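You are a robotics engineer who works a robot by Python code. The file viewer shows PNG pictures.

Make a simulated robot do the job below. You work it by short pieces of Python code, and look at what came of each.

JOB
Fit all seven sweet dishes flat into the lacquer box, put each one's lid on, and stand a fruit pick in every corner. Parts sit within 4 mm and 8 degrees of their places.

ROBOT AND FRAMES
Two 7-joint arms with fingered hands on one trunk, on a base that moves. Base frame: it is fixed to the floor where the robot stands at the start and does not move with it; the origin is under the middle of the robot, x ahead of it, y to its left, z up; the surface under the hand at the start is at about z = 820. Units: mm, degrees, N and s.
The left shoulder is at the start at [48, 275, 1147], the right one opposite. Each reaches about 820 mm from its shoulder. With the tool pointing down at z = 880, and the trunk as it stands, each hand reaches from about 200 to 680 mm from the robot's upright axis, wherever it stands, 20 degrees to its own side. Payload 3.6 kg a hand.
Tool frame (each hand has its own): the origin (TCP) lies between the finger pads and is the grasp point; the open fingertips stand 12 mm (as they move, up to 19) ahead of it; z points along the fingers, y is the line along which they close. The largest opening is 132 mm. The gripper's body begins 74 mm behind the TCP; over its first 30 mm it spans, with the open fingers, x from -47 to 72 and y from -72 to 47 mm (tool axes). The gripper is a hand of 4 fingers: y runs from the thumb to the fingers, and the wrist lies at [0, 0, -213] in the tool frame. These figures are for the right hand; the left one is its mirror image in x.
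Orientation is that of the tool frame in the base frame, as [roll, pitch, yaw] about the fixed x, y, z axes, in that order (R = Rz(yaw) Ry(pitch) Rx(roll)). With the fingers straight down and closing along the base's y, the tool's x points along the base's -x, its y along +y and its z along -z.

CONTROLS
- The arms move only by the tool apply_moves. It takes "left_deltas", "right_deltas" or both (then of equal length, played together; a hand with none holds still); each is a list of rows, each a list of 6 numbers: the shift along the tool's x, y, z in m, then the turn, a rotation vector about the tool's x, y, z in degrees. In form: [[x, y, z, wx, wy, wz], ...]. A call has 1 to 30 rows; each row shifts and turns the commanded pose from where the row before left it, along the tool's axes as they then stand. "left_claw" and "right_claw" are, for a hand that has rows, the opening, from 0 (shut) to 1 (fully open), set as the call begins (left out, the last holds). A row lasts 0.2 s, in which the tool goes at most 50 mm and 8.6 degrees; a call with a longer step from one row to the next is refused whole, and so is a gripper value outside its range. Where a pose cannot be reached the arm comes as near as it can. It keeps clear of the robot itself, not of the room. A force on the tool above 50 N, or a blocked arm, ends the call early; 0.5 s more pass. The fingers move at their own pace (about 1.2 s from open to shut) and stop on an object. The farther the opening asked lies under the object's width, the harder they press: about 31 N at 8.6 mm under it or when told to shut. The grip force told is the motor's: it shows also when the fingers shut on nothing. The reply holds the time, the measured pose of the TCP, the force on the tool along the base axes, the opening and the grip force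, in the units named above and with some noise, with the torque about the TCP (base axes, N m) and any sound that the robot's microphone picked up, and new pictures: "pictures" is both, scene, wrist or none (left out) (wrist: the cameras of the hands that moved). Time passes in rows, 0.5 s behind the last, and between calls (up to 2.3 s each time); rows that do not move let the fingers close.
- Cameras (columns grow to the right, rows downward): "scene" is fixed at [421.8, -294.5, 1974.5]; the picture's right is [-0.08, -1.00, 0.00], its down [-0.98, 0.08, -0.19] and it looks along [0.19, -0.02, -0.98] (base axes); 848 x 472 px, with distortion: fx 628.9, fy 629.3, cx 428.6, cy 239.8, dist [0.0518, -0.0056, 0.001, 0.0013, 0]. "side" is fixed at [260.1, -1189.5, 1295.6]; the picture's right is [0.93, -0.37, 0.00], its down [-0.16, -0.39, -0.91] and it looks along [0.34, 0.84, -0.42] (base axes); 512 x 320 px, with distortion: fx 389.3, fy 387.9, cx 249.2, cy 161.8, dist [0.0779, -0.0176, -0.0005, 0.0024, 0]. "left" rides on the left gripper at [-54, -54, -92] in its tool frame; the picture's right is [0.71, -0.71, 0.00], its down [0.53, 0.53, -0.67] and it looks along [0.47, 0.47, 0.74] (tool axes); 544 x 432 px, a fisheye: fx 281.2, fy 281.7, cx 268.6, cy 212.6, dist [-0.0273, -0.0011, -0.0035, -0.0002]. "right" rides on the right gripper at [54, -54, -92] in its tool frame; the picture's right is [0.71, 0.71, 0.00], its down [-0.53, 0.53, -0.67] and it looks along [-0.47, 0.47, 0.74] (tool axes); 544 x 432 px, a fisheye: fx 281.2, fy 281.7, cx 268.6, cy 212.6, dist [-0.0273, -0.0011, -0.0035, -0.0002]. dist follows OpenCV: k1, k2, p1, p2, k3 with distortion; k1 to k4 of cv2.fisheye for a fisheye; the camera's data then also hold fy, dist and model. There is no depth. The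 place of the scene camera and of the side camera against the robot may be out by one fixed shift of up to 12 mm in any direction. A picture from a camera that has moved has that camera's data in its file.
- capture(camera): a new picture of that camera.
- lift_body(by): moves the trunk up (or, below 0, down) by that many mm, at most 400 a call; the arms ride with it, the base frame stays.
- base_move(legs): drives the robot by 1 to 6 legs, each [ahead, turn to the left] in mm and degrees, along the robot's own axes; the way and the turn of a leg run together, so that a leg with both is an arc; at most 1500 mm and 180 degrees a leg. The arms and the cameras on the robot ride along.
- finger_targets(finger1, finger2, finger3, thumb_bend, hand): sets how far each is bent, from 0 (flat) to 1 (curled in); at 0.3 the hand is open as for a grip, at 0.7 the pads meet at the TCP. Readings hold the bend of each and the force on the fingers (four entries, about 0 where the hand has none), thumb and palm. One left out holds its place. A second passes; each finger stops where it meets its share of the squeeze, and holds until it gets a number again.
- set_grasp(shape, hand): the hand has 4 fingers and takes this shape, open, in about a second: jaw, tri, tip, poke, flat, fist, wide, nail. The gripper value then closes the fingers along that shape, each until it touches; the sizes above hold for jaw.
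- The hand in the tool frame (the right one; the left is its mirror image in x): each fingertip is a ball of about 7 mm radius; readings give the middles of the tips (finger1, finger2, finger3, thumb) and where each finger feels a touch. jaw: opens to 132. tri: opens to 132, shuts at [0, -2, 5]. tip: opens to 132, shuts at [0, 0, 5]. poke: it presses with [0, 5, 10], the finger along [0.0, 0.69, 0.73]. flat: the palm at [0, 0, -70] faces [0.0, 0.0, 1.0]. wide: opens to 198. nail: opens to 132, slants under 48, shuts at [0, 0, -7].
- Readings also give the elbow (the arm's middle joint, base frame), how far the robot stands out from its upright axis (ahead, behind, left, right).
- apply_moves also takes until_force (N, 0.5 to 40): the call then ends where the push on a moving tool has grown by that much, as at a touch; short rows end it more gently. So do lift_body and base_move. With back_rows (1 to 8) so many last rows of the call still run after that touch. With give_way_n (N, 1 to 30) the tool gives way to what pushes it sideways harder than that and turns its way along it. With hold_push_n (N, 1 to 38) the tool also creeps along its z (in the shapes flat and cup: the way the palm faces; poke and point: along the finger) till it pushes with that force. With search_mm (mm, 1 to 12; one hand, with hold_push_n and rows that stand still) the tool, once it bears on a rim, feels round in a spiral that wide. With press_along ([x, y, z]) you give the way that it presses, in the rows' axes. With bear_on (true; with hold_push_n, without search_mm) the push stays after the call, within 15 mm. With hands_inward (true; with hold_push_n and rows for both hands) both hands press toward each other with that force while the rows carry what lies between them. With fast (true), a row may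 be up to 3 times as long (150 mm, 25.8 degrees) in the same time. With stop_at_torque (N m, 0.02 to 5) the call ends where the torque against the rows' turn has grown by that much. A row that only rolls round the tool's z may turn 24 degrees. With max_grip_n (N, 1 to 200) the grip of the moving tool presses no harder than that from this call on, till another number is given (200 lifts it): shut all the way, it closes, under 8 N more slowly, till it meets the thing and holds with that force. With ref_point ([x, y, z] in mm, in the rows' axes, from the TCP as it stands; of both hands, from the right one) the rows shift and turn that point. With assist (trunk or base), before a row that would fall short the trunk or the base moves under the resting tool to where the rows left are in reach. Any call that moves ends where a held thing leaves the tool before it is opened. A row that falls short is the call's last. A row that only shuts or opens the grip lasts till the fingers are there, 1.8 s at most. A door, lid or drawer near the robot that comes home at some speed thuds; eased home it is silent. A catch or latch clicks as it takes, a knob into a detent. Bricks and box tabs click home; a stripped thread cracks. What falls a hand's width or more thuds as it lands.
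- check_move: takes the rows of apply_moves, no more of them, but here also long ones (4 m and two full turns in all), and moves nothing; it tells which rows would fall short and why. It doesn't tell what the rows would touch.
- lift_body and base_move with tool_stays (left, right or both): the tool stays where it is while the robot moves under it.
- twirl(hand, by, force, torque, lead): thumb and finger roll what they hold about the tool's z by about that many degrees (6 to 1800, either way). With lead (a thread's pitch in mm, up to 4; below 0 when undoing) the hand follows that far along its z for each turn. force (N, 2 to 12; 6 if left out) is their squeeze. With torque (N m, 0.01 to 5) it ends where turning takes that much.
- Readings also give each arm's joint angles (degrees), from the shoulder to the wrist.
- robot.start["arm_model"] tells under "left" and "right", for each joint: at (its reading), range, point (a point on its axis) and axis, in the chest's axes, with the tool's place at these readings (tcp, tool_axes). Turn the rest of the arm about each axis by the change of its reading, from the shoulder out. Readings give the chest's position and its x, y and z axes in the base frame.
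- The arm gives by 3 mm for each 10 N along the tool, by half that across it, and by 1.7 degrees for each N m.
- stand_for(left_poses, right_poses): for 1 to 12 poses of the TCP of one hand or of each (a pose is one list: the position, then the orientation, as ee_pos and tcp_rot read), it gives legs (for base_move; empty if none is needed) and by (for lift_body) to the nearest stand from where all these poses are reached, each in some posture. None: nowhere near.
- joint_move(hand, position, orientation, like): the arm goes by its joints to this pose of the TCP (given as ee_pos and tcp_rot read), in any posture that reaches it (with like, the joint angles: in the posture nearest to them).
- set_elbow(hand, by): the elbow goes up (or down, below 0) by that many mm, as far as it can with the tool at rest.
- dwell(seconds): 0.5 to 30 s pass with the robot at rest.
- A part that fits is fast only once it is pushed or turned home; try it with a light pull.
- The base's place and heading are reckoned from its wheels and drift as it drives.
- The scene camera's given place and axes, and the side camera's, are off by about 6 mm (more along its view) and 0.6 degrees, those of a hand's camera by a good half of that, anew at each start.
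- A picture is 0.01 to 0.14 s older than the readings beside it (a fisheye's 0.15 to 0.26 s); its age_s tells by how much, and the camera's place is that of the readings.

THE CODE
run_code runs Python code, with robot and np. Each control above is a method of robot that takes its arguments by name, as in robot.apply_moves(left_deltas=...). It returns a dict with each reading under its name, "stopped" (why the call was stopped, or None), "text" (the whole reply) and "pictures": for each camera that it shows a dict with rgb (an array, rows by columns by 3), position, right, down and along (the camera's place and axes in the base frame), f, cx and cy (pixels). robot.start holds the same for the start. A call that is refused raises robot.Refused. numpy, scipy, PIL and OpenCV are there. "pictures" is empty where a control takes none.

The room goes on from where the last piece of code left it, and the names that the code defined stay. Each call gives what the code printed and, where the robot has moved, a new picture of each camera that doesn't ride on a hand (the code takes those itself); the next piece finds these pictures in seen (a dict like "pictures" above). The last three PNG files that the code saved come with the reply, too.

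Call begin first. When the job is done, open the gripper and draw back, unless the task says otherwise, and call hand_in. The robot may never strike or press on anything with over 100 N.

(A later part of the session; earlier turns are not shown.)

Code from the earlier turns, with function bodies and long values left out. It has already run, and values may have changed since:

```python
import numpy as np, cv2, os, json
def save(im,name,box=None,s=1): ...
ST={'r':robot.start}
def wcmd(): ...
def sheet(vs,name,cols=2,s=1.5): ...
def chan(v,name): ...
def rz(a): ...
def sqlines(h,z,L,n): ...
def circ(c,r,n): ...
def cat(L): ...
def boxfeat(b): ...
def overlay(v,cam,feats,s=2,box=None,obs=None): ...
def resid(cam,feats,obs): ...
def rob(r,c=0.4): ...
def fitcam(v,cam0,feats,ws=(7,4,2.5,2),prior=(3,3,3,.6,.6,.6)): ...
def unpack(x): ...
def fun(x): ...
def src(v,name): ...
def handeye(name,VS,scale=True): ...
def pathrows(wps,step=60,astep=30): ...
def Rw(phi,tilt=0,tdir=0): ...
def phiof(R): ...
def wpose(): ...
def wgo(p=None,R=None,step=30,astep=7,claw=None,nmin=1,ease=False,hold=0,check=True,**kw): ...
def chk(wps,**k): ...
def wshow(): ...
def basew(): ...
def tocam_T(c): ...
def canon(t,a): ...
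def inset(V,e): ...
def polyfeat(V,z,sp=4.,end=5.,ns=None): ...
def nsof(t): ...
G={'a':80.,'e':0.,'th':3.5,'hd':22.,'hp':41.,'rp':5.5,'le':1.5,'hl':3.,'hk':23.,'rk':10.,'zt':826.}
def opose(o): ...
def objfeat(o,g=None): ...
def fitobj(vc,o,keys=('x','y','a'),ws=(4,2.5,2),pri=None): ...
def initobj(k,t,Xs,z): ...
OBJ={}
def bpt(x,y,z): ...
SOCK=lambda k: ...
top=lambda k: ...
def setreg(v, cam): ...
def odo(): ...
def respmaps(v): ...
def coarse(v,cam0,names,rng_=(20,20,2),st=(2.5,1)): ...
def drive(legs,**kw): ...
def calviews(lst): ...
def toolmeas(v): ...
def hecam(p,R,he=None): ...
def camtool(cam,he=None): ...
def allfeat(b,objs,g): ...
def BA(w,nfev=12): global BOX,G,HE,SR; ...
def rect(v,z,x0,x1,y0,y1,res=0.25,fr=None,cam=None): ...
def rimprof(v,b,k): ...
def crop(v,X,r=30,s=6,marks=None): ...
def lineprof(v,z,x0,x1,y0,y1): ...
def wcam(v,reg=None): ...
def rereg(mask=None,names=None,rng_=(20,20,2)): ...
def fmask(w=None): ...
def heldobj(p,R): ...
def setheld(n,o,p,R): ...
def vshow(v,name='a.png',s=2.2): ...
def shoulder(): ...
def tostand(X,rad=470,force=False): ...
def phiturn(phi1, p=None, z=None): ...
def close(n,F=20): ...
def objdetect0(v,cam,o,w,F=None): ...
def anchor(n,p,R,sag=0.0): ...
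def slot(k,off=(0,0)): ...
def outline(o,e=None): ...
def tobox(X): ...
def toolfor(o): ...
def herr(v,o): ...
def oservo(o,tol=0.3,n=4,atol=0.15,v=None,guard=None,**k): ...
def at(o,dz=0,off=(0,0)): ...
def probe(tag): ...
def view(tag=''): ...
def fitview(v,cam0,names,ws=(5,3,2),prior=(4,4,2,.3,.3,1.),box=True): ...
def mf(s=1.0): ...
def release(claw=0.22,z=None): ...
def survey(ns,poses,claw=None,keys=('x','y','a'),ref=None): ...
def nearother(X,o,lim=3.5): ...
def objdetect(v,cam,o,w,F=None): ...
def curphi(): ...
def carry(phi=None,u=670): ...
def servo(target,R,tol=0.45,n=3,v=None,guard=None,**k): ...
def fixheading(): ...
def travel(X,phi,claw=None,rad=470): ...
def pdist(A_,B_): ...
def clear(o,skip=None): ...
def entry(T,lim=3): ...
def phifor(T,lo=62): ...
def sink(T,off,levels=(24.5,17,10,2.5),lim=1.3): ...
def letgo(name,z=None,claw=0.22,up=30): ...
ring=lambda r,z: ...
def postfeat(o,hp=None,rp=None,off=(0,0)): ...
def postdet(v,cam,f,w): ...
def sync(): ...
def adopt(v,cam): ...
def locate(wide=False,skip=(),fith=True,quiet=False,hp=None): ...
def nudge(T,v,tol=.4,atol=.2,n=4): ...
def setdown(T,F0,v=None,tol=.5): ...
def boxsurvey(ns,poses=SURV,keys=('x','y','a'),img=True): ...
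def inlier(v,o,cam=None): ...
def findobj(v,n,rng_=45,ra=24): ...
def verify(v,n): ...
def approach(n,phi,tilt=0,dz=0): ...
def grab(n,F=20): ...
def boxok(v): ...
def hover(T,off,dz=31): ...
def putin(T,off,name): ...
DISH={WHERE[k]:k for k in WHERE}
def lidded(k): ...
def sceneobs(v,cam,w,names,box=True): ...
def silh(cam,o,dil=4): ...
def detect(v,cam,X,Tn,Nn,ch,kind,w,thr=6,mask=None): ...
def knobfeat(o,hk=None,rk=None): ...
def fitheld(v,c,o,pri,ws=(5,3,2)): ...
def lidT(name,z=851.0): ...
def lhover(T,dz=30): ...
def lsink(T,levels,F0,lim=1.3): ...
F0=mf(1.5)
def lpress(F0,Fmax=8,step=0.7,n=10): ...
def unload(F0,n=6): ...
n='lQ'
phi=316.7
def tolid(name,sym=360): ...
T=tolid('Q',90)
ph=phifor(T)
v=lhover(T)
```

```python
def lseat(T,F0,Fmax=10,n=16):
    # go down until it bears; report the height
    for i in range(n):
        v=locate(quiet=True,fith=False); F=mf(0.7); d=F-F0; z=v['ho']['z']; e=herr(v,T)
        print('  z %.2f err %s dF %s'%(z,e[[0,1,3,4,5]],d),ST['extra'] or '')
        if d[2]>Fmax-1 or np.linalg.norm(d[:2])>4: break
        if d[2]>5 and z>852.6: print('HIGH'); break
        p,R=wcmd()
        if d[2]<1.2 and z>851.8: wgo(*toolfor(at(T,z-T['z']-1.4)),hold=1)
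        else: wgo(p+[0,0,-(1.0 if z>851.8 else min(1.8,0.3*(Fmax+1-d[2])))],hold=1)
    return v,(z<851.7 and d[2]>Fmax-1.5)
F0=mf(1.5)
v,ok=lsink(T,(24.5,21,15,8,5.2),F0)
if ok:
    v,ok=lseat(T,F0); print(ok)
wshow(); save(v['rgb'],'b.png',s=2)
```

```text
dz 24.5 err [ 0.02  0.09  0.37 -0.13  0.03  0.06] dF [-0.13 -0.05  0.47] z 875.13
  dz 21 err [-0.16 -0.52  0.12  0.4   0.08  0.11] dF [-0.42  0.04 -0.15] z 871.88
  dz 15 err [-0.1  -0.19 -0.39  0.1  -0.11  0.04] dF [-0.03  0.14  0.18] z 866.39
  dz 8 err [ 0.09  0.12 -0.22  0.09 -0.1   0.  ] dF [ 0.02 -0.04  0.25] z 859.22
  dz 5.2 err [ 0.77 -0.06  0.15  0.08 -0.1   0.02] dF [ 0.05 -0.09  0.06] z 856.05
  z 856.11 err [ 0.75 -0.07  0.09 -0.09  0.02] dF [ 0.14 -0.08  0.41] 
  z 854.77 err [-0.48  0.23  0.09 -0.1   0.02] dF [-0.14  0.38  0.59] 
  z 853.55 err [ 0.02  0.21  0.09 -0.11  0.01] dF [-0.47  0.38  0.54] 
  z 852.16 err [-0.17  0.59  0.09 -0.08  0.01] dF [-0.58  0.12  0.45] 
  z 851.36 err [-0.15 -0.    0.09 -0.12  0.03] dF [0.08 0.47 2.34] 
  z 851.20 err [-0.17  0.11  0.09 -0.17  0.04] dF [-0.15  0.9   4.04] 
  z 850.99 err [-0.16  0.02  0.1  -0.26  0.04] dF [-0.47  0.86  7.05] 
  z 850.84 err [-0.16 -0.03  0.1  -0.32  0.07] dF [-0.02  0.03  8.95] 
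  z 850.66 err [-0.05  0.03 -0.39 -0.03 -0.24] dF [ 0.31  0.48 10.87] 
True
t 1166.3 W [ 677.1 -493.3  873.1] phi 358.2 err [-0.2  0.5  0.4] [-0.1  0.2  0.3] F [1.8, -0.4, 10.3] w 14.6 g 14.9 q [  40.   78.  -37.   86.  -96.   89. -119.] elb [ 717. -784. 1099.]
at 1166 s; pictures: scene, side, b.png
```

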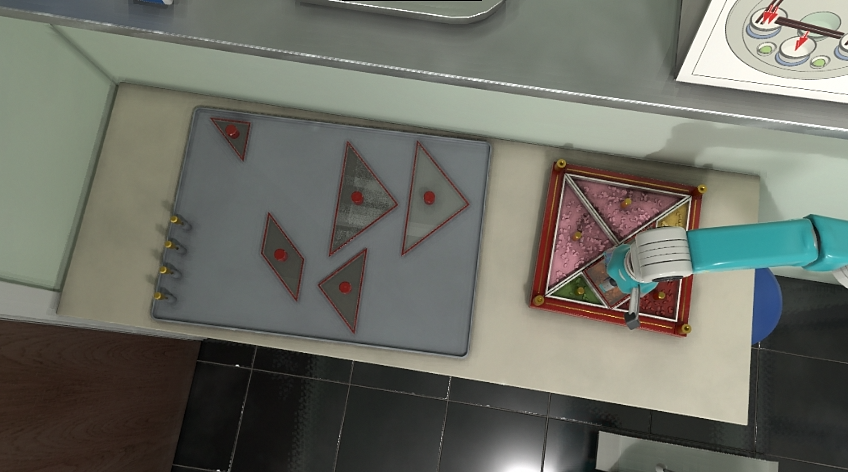

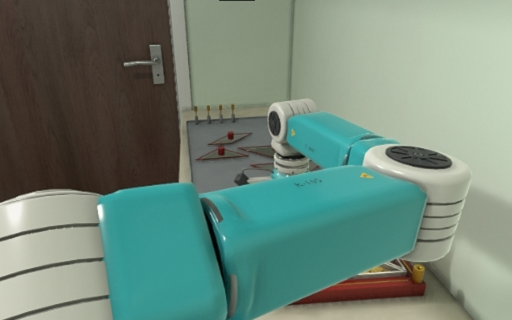

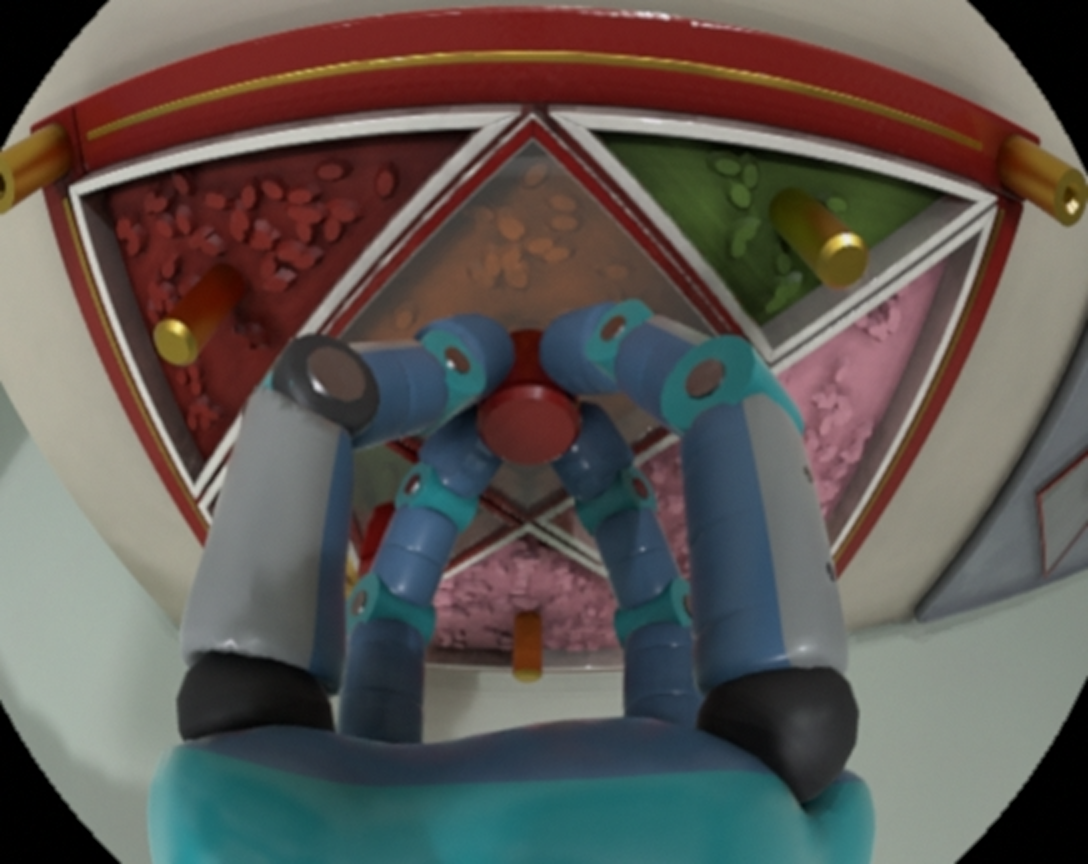

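```python
def lfinish(name,F0):
    unload(F0); v=locate(fith=False,quiet=True)
    n=letgo(name,z=851.3,claw=0.28); o=OBJ[n]; d=OBJ[DISH[name]]
    v=locate(); print(n,'vs dish',o['x']-d['x'],o['y']-d['y'],(o['a']-d['a']+45)%90-45,boxok(v)); return v
unload(F0); v=locate(fith=False,quiet=True)
n=letgo('Q',z=851.3,claw=0.28); wgo(claw=1.0,hold=6); v=locate(); print(boxok(v)); save(v['rgb'],'b.png',s=2)
for n,name in (('lP','P'),('lM','M'),('lSb','Sedge'),('lLa','Lleft'),('lLb','Lfar')):
    o=OBJ[n]; V=canon(o['t'],G['a']); d=OBJ[DISH[name]]
    print(n,name,'delta %.1f'%((d['a']-o['a']+180)%360-180),[(round(float((np.degrees(np.arctan2(p[1],p[0]))+o['a']+180)%360),1),round(float(np.hypot(p[0],p[1])))) for p in V])
```

```text
unloaded [-0.51 -0.28  0.51]
v347 TCP [ 677.03 -493.57  964.67] phi 358.22 lean [-0.13 -0.2 ] | d [ 0.53 -0.36  0.19  0.04] n 721 med 0.20 sd [0.13 0.14 0.02]
('box 72/76', {'dL1': (111, 112), 'dL2': (93, 93), 'dM': (37, 72), 'dP': (84, 84), 'dS1': (0, 59), 'dS2': (38, 55), 'dQ': (0, 68), 'lSa': (59, 59), 'lQ': (68, 68)})
lP P delta -48.9 [(208.2, 92), (271.7, 41), (28.2, 92), (91.7, 41)]
lM M delta 131.3 [(271.6, 55), (20.0, 86), (163.1, 86)]
lSb Sedge delta 41.1 [(136.6, 39), (245.1, 61), (28.2, 61)]
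lLa Lleft delta -3.8 [(91.6, 77), (200.0, 122), (343.1, 122)]
lLb Lfar delta -93.8 [(91.6, 77), (200.1, 122), (343.2, 122)]
at 1183 s; pictures: scene, side, b.png
```

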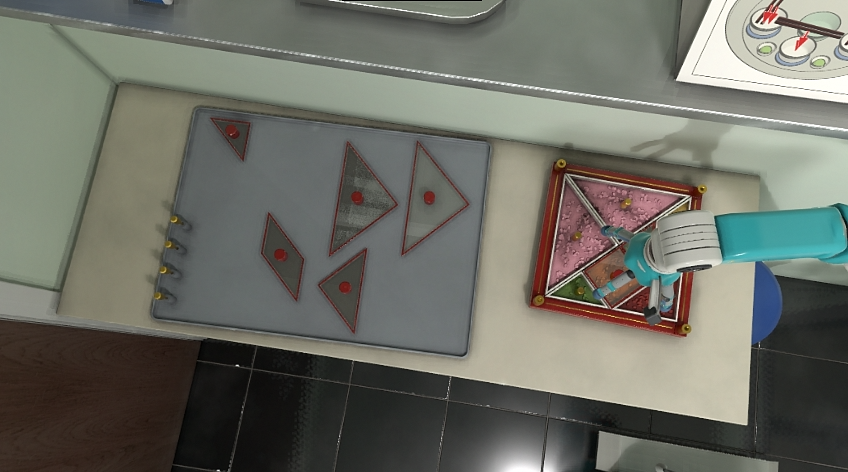

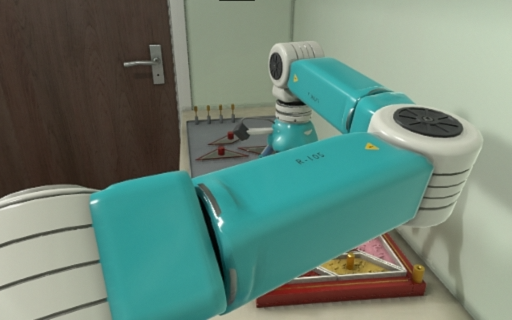

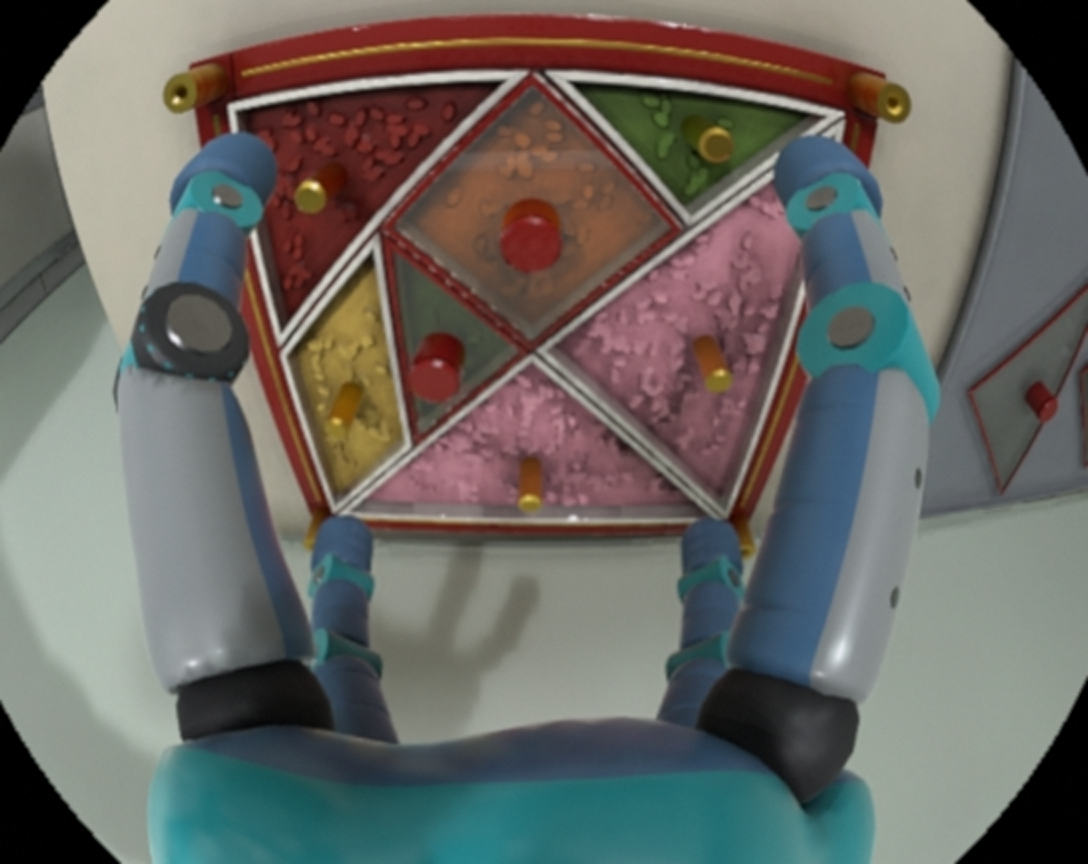

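```python
def getlid(n,phi):
    v=travel(top(n),phi,claw=0.28); print(inlier(v,OBJ[n]))
    v=approach(n,phi); wshow(); v=grab(n,15); vshow(v,'a.png')
    carry(); v=locate(); return v
def bringlid(name,sym=360,pref=None):
    T=tolid(name,sym); ph=phifor(T); print(T,ph)
    carry(ph)
    if tostand((T['x'],T['y'])): v=locate(wide=True,fith=False)
    v=lhover(T); wshow(); vshow(v,'b.png'); return T,v
v=getlid('lP',388.2); T,v=bringlid('P',180)
```

```text
v348 TCP [671.54  51.93 964.03] phi 387.82 lean [0.09 0.14] | coarse [102.8  -5.5  -3.    0.   18. ] d [-0.81 -1.23 -0.14  0.07] n 276 med 0.07 sd [0.22 0.22 0.03]
base [ 152.53 -342.37   89.68]
(58, 58)
  servo v350 [ 0.42 -0.21 -0.6 ] [-0.05  0.11 -0.1 ] sd [0.14 0.14 0.03]
  servo v354 [ 0.08 -0.61  0.18] [ 0.08 -0.12  0.2 ] sd [0.12 0.12 0.03]
seen (72, 73) (61, 61) (53, 53) F [-0.14 -0.25 -0.2 ]
t 1203.8 W [625.9 107.6 849.8] phi 388.1 err [-0.6  0.3  0.4] [-0.1 -0.  -0. ] F [-0.5, -0.1, 0.3] w 36.7 g 0.1 q [  41.   74.  -40.   92.  -99.   88. -140.] elb [ 712. -170. 1083.]
grip 14.6 15.3 [13.4, 13.6, 14.4, 0.0, 14.9, 0.0] F [0.08, -0.11, -0.01]
v355 TCP [626.57 107.97 849.38] phi 387.87 lean [-0.16 -0.09] | d [ 0.09  0.31 -0.85 -0.13] n 150 med 0.10 sd [0.17 0.24 0.06]
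    held [626.83 109.13 826.94  45.97   0.01   0.12] n 68 med 0.11 inhand [0.05 1.2  4.44]
v356 TCP [626.11 107.08 864.34] phi 387.89 lean [-0.17 -0.06] | d [-0.46  1.28 -0.93 -0.02] n 194 med 0.12 sd [0.16 0.21 0.05]
    held [626.3  108.25 841.84  46.03   0.03   0.1 ] n 67 med 0.11 inhand [0.12 1.18 4.5 ]
F [-0.03  0.08 -0.52]
v357 TCP [669.92  53.69 964.63] phi 387.92 lean [-0.1  -0.13] | d [ 0.18 -1.65  0.88  0.04] n 204 med 0.06 sd [0.26 0.26 0.04]
    held [670.1   54.79 941.99  46.05  -0.09   0.08] n 67 med 0.13 inhand [0.13 1.14 4.63]
{'k': 'l', 't': 'P', 'x': np.float64(762.9955781883234), 'y': np.float64(-584.165558986908), 'a': np.float64(-2.1955018755057836), 'z': 851.0} 339.67571922594107
v358 TCP [ 668.68 -558.23  964.03] phi 339.67 lean [-0.09 -0.01] | coarse [179.9  -0.5   7.    0.   68. ] d [ 0.02 -0.93 -0.28  0.18] n 417 med 0.16 sd [0.14 0.22 0.02]
  v359 err [-0.04  0.62 -0.46  0.01  0.02 -0.1 ] sd [0.18 0.19 0.04] F [-0.19, -0.17, 0.09]
('box 16/16', {'dL1': (42, 77), 'dL2': (62, 62), 'dM': (13, 13), 'dP': (8, 10), 'dS1': (1, 44), 'dS2': (0, 0), 'dQ': (0, 18), 'lSa': (17, 30), 'lQ': (19, 20)})
  v360 err [ 0.3   0.4  -0.19  0.02  0.03 -0.1 ] sd [0.14 0.17 0.04] F [0.16, -0.25, -0.22]
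  v361 err [ 0.31  0.3  -0.31  0.02  0.04 -0.09] sd [0.14 0.17 0.04] F [0.24, -0.09, -0.29]
  v362 err [ 0.4   0.22 -0.3   0.02  0.03 -0.1 ] sd [0.14 0.17 0.04] F [0.33, -0.04, -0.17]
  v363 err [ 0.23 -0.05  0.45  0.02  0.04 -0.08] sd [0.13 0.17 0.03] F [-0.1, -0.4, -0.55]
('box 13/13', {'dL1': (42, 77), 'dL2': (54, 54), 'dM': (21, 21), 'dP': (9, 11), 'dS1': (1, 52), 'dS2': (0, 0), 'dQ': (0, 19), 'lSa': (15, 30), 'lQ': (0, 20)})
t 1232.3 W [ 760.9 -584.5  903.3] phi 339.6 err [-1.   0.2 -0.1] [-0.  0. -0.] F [0.2, 0.0, -0.4] w 15.0 g 15.0 q [  25.   98.  -34.   89.  -81.   78. -113.] elb [ 740. -870. 1171.]
at 1232 s; pictures: scene, side, a.png, b.png
```

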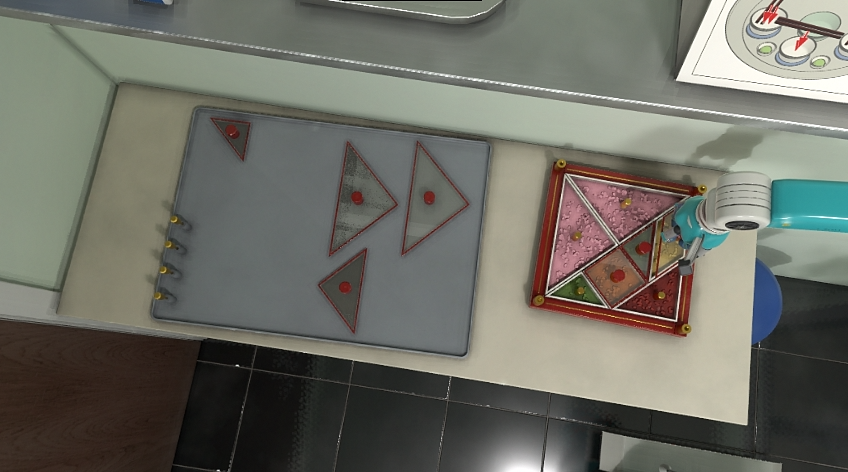

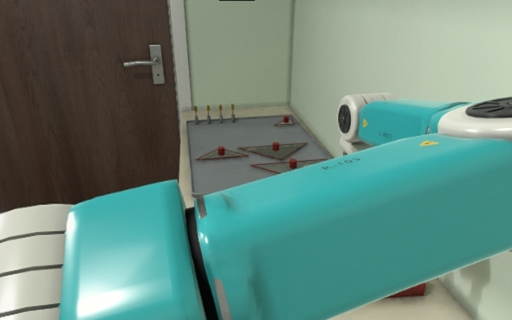

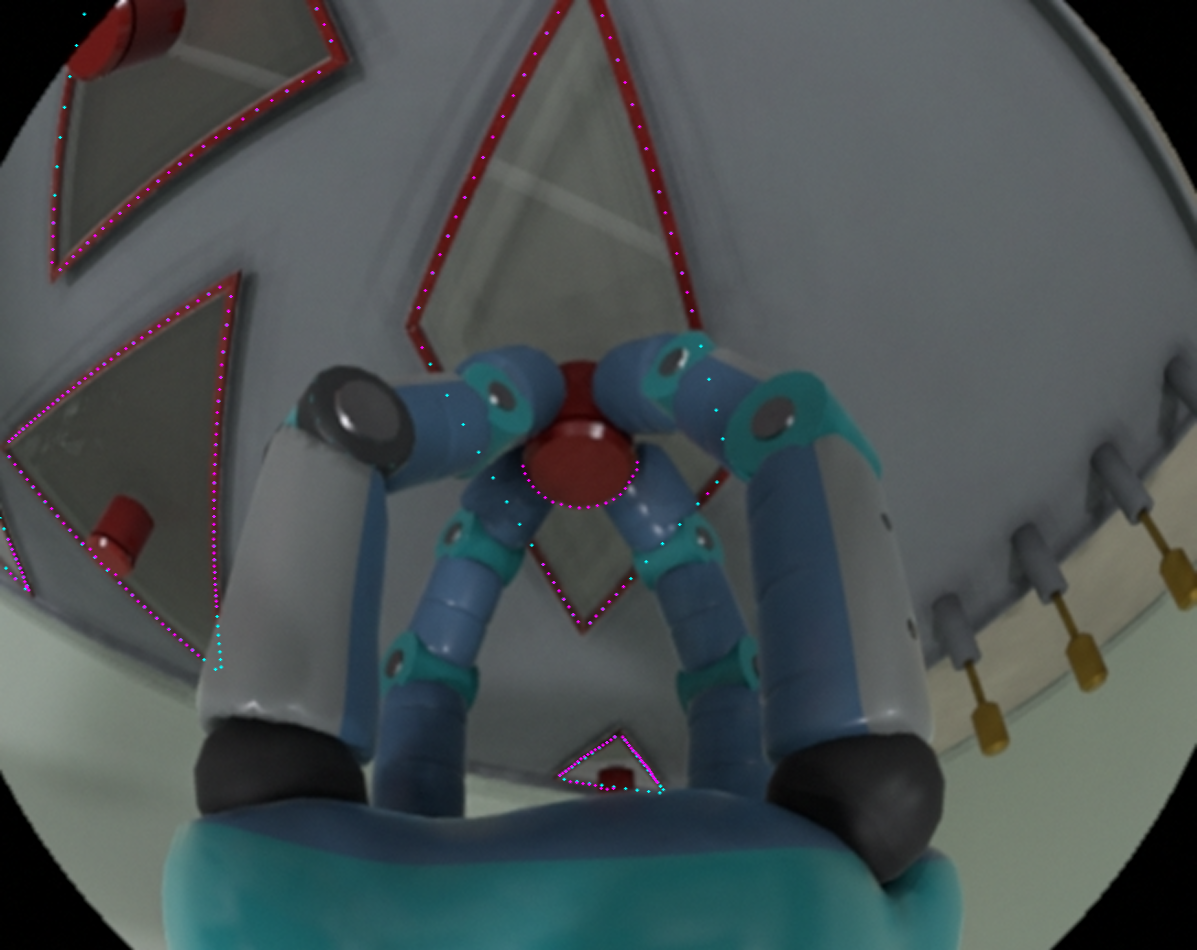

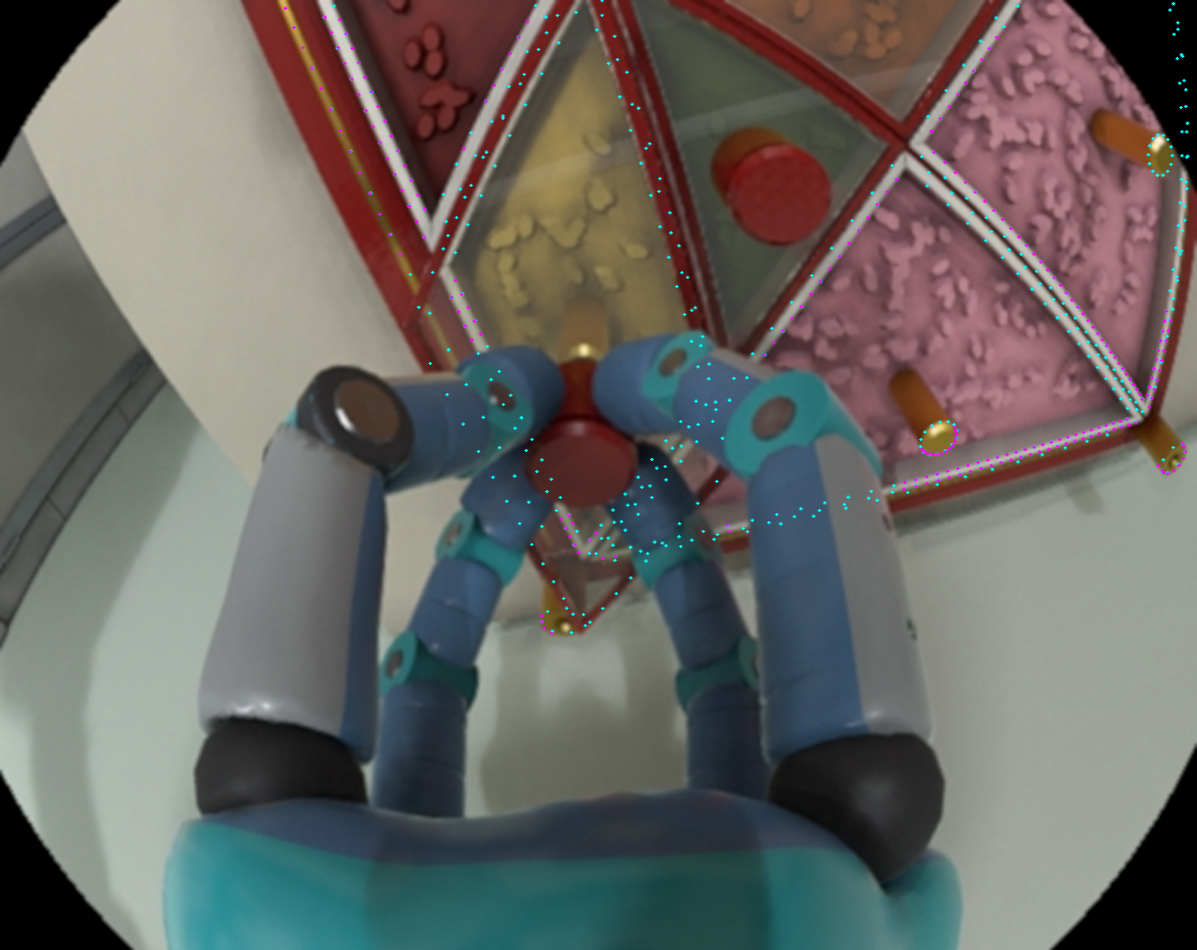

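```python
def putlid(T):
    F0=mf(1.5)
    v,ok=lsink(T,(24.5,21,15,8,5.2),F0)
    if ok: v,ok=lseat(T,F0)
    print(ok); wshow(); save(v['rgb'],'a.png',s=2); return F0,ok
F0,ok=putlid(T)
if ok:
    v=lfinish('P',F0); wgo(claw=1.0,hold=6); v=locate(); save(v['rgb'],'b.png',s=2)
```

```text
dz 24.5 err [ 0.03 -0.13  0.64  0.02  0.   -0.11] dF [-0.11 -0.12  0.27] z 874.86
  dz 21 err [-0.49  0.27  0.43  0.02 -0.02  0.37] dF [-0.12 -0.04  0.22] z 871.57
  dz 15 err [-0.14 -0.61 -0.11 -0.01 -0.1   0.38] dF [-0.29  0.16  0.04] z 866.11
  dz 8 err [ 0.49  0.2   0.78  0.01  0.05 -0.18] dF [-0.22 -0.05  0.29] z 858.22
  dz 5.2 err [-0.48  0.1   0.18  0.03  0.08 -0.14] dF [-0.18  0.16  0.11] z 856.02
  z 856.08 err [-0.55  0.09  0.03  0.08 -0.13] dF [ 0.14  0.13 -0.04] 
  z 855.17 err [ 0.39 -0.34  0.01  0.06 -0.11] dF [-0.14 -0.03 -0.07] 
  z 854.29 err [ 0.14  0.13  0.02  0.06 -0.11] dF [-0.34 -0.27  0.13] 
  z 853.03 err [ 0.02 -0.4   0.01  0.05 -0.11] dF [-0.04  0.12  0.22] 
  z 852.00 err [-0.34 -0.14 -0.01 -0.28  0.1 ] dF [-0.12 -0.09  0.26] 
  z 851.56 err [ 0.36  0.38 -0.01 -0.26  0.12] dF [0.38 0.6  2.29] 
  z 851.23 err [ 0.34  0.33 -0.02 -0.32  0.17] dF [-0.17  0.2   5.62] 
  z 851.07 err [ 0.34  0.25 -0.   -0.35  0.19] dF [ 0.01 -0.23  7.49] 
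  z 850.90 err [ 0.32  0.25 -0.01 -0.43  0.2 ] dF [ 0.1  -0.3   9.11] 
True
t 1264.7 W [ 761.8 -585.9  874.5] phi 339.8 err [ 0.2 -0.7  1.5] [-0.1 -0.   0.1] F [0.0, -0.3, 8.4] w 15.3 g 14.8 q [  23.   96.  -35.   89.  -83.   75. -113.] elb [ 739. -869. 1158.]
  unloaded [ 0.39 -0.46  1.82]
v379 TCP [ 762.85 -584.42  963.98] phi 339.73 lean [0.05 0.24] | d [0.29 0.07 0.14 0.07] n 279 med 0.14 sd [0.2  0.21 0.03]
lP vs dish -0.0025074250766010664 -0.19985955800348165 0.019389734206129106 ('box 25/25', {'dL1': (53, 88), 'dL2': (66, 66), 'dM': (13, 27), 'dP': (0, 76), 'dS1': (1, 56), 'dS2': (0, 0), 'dQ': (0, 18), 'lSa': (30, 54), 'lQ': (19, 19), 'lP': (75, 75)})
v380 TCP [ 762.82 -584.45  963.96] phi 339.75 lean [0.05 0.23] | d [-0.05 -0.05  0.28  0.02] n 281 med 0.14 sd [0.2  0.22 0.03]
at 1279 s; pictures: scene, side, a.png, b.png
```

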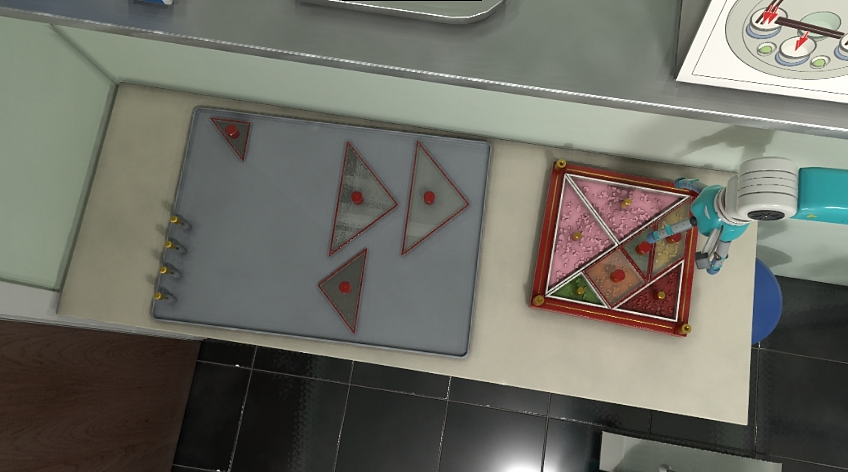

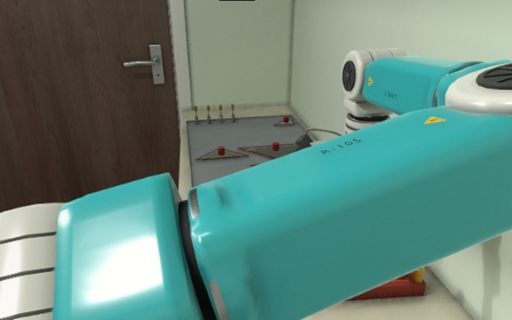

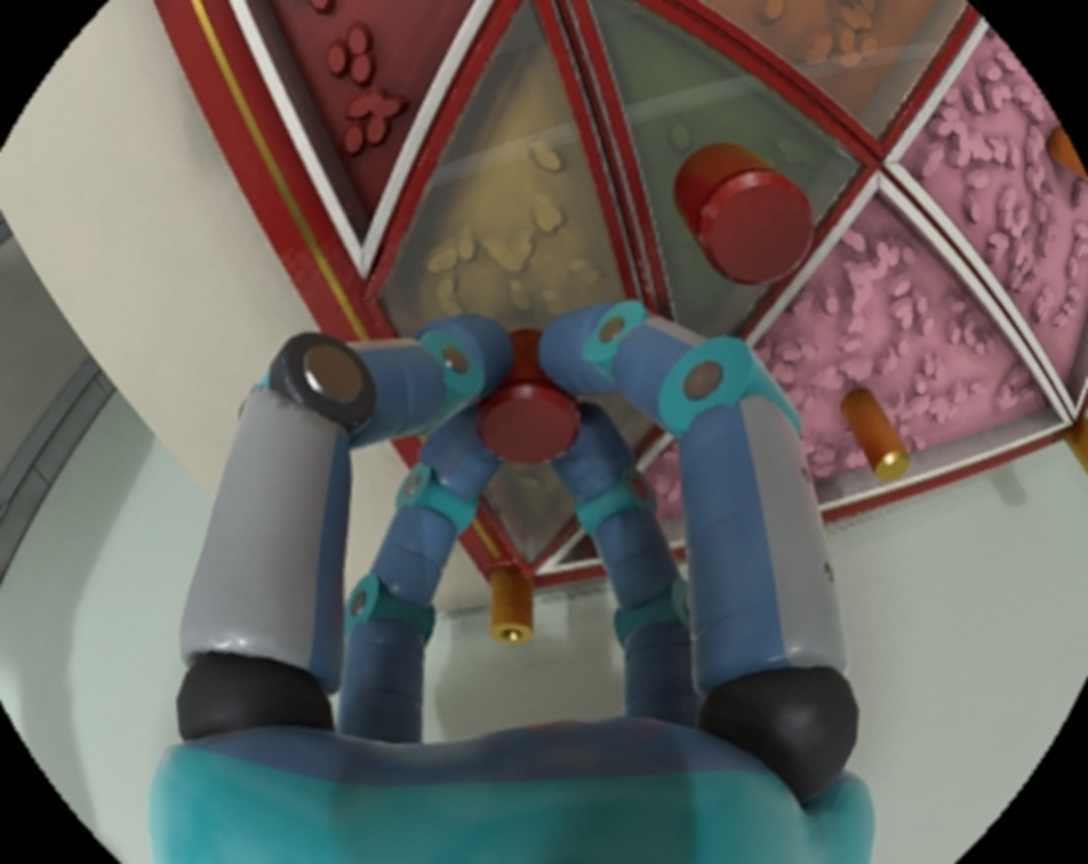

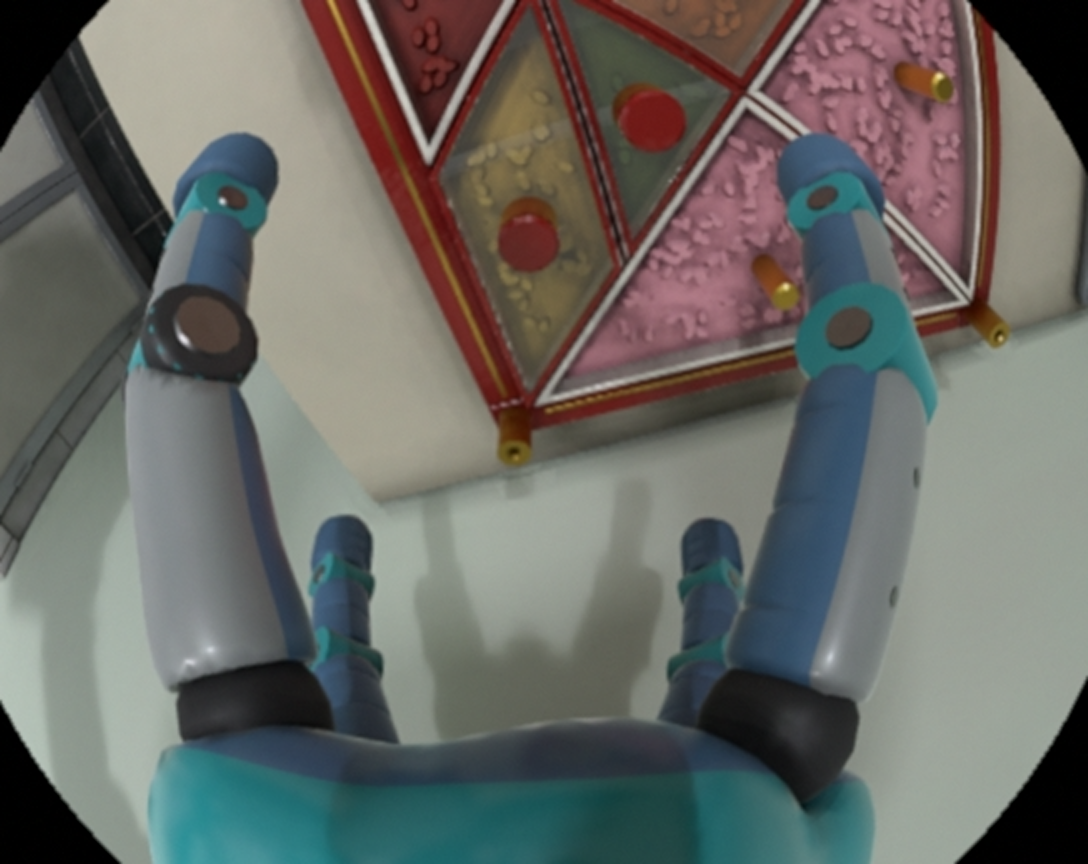

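```python
v=travel((620,270),360,claw=1.0); PV=[]
for p,ph in (((560,270,965),375),((600,240,960),300),((600,290,965),250),((680,270,965),190),((620,250,965),130)):
    phiturn(ph,p); PV.append(locate()); 
wshow(); sheet([overlay(v,v['cam'],[f[0][::3] for f in v['F']]+[np.array([[519.0,287.8,894],[563.8,289.2,894],[609.0,289.3,894],[653.9,291.2,894]])],s=1.5) for v in PV],'b.png',s=1)
```

```text
v381 TCP [673.45 214.71 964.65] phi 360.11 lean [-0.11 -0.07] | coarse [70.2 -3.   2.   0.  21.2] d [ 0.61  0.28 -0.33  0.01] n 210 med 0.05 sd [0.41 0.42 0.06]
base [ 154.26 -185.43   89.82]
v382 TCP [560.39 271.06 965.42] phi 374.87 lean [ 0.01 -0.16] | d [ 0.04  0.86 -0.3  -0.01] n 153 med 0.08 sd [0.59 0.71 0.09]
v383 TCP [600.4  240.16 959.78] phi 300.24 lean [-0.04 -0.07] | d [ 0.14 -0.84  0.38  0.03] n 155 med 0.07 sd [0.71 0.7  0.1 ]
v384 TCP [599.18 289.5  966.23] phi 250.14 lean [0.   0.25] | d [-0.6  -0.19 -0.17  0.09] n 119 med 0.12 sd [0.64 0.5  0.09]
v385 TCP [680.54 270.51 964.52] phi 190.04 lean [-0.22 -0.18] | d [ 0.02 -0.26  0.14 -0.01] n 87 med 0.08 sd [0.9  0.8  0.15]
numpy/_core/fromnumeric.py:3860: RuntimeWarning: Mean of empty slice.
  return _methods._mean(a, axis=axis, dtype=dtype,
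numpy/_core/_methods.py:144: RuntimeWarning: invalid value encountered in scalar divide
  ret = ret.dtype.type(ret / rcount)
v386 TCP [619.85 249.47 964.03] phi 130.00 lean [0.18 0.01] | d [0. 0. 0. 0.] n 0 med nan sd [1.5 1.5 0.3]
t 1305.1 W [619.1 249.2 964.1] phi 130.0 err [-0.8 -0.3 -0.1] [0.1 0.  0. ] F [-0.7, -0.3, 0.2] w 131.9 g 0.1 q [ 48.  82. -33.  99. -90. 100. 123.] elb [ 723.  -17. 1132.]
at 1305 s; pictures: scene, side, b.png
```

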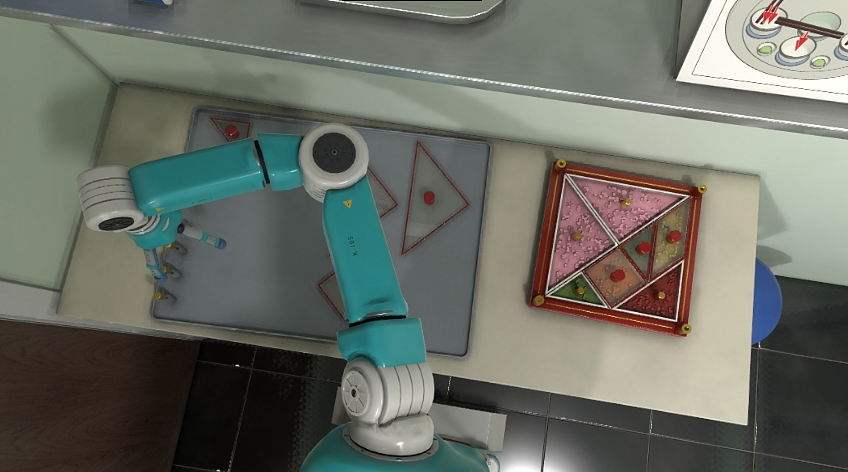

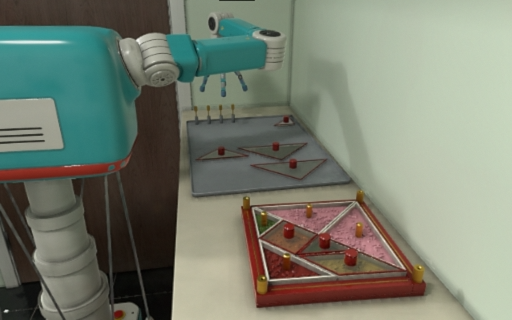

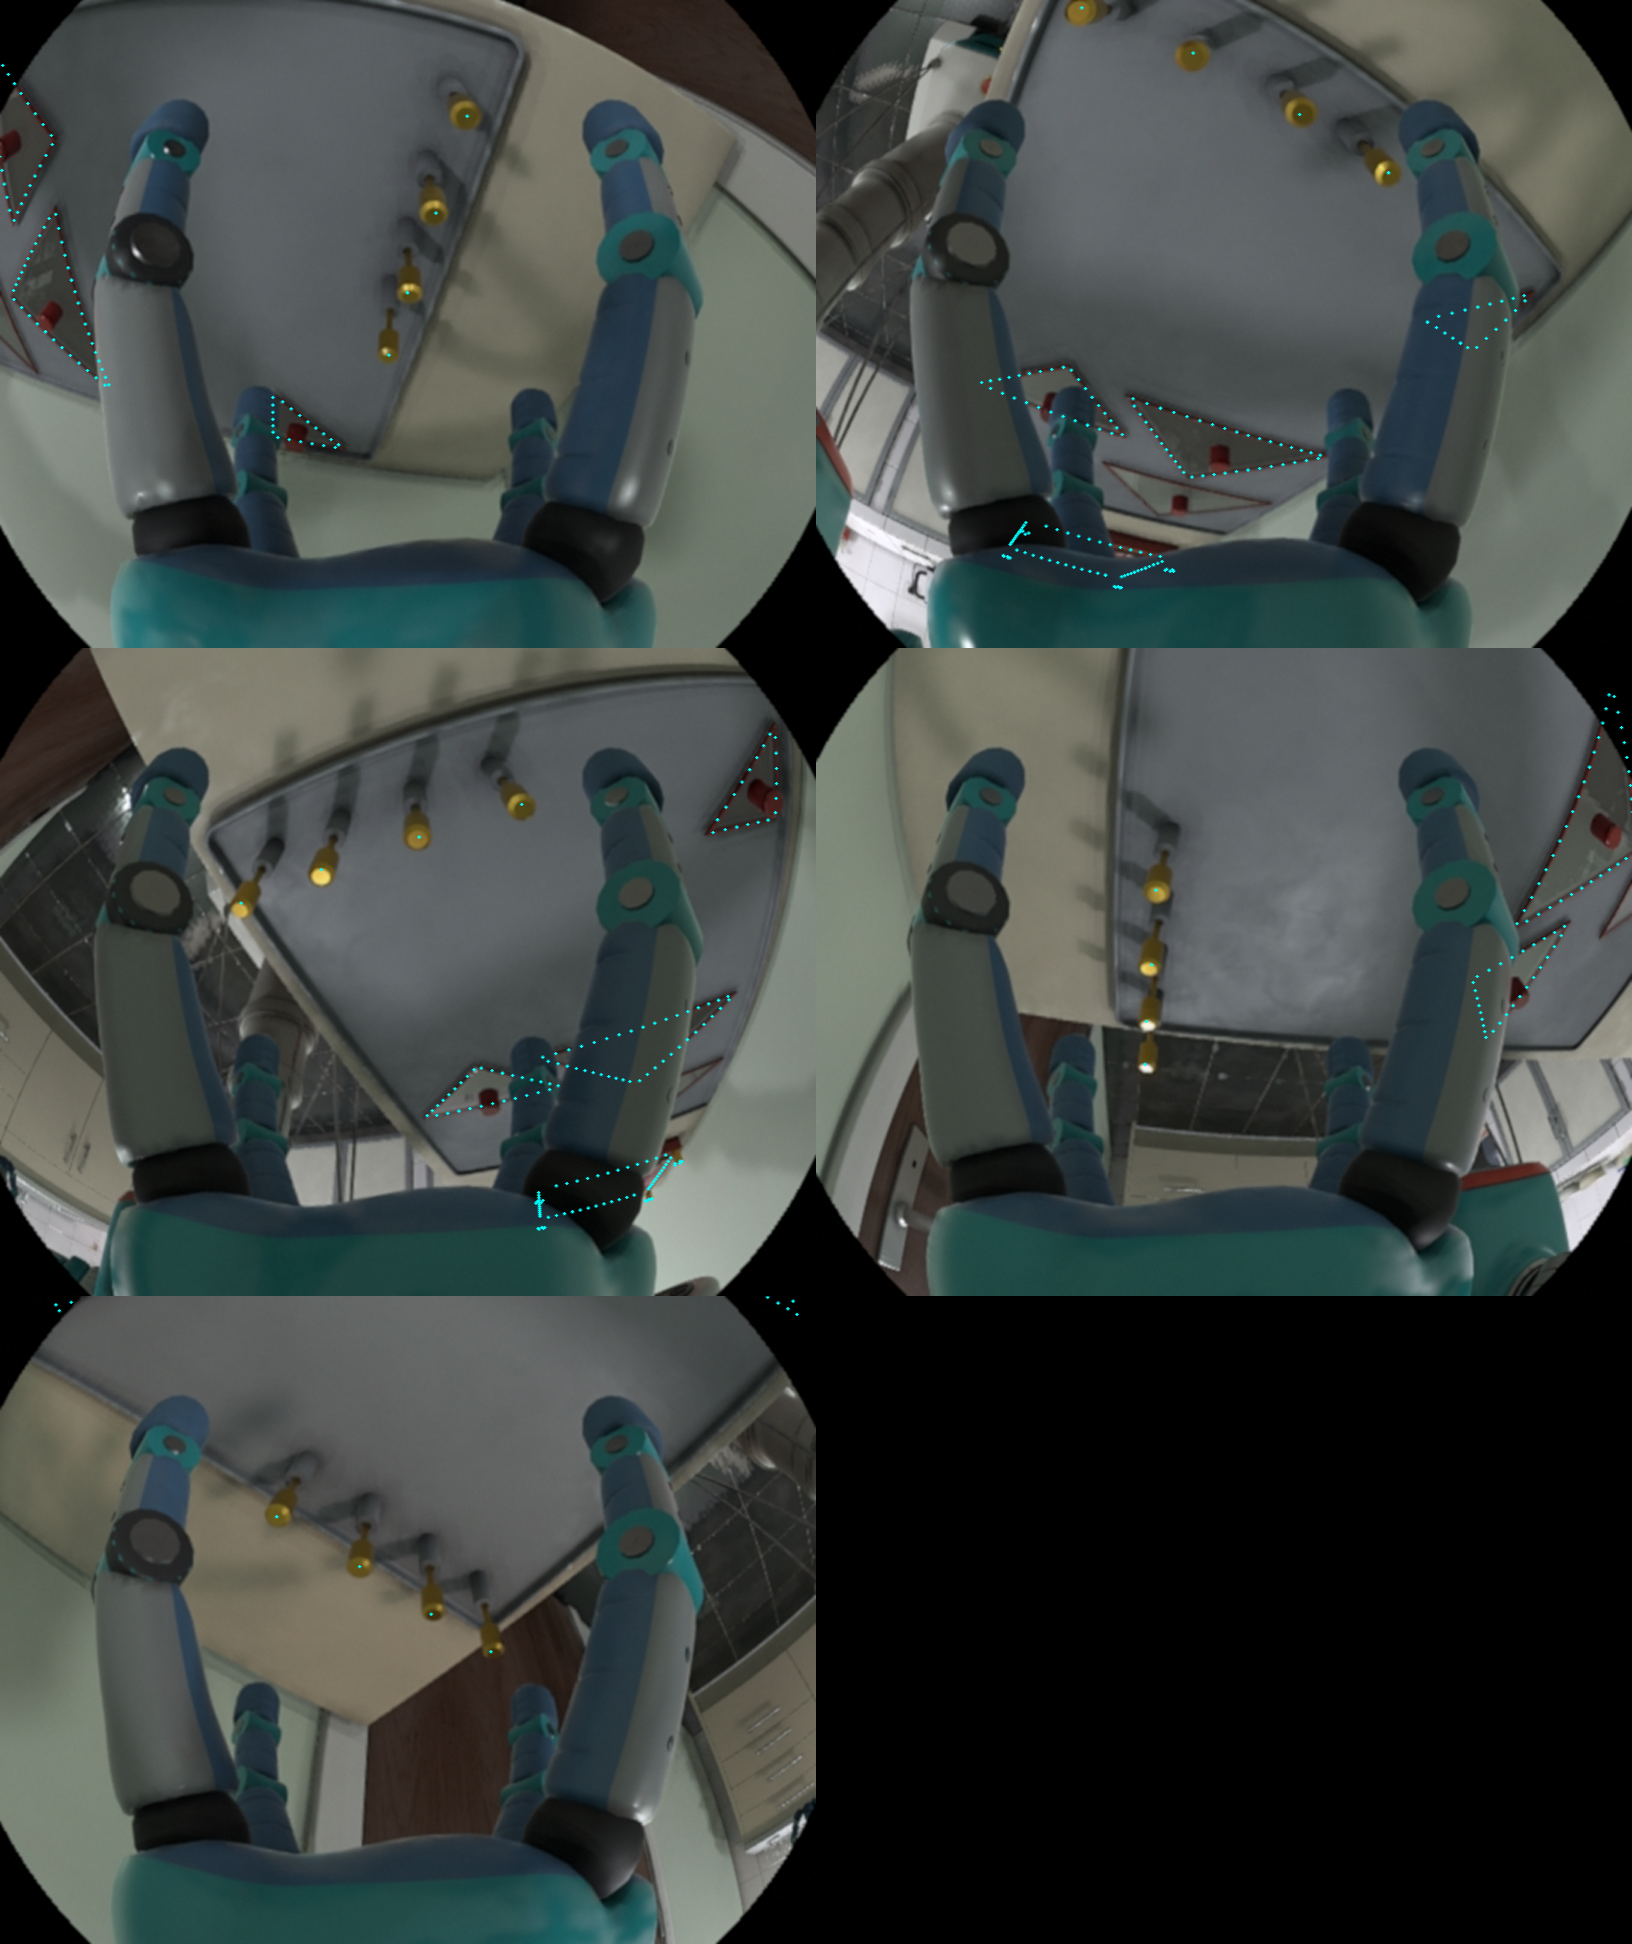

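```python
n='lSb'; phi=357
v=travel(top(n),phi,claw=0.28); print(inlier(v,OBJ[n])); wshow()
v=approach(n,phi); wshow(); vshow(v,'a.png')
```

```text
v387 TCP [667.09 361.42 964.17] phi 355.99 lean [-0.03  0.14] | coarse [21.4 -0.5 -0.5  0.   8.9] d [-3.1  -2.53 -0.09 -0.94] n 14 med 0.13 sd [1.8  2.52 0.6 ]
base [148.4  -26.08  89.08]
(11, 19)
t 1320.0 W [667.3 360.6 963.7] phi 356.0 err [ 0.2 -0.8 -0.5] [-0. -0. -0.] F [-0.9, 0.1, -0.1] w 36.4 g 0.0 q [  35.   92.  -27.  101.  -85.   94. -112.] elb [ 734.   80. 1155.]
  servo v389 [0.18 0.05 0.38] [ 0.35  0.02 -0.15] sd [0.23 0.23 0.14]
  servo v391 [-0.16  0.17 -0.09] [-0.03 -0.09 -0.12] sd [0.21 0.22 0.12]
seen (36, 36) (37, 38) (28, 32) F [ 0.08  0.13 -0.09]
t 1329.7 W [846.  243.7 850. ] phi 357.1 err [ 0.5 -0.7  0.5] [0.1 0.  0.1] F [-0.2, 0.1, -0.9] w 36.4 g 0.0 q [   7.  110.  -45.   86.  -62.   55. -152.] elb [ 738.   21. 1220.]
at 1330 s; pictures: scene, side, a.png
```

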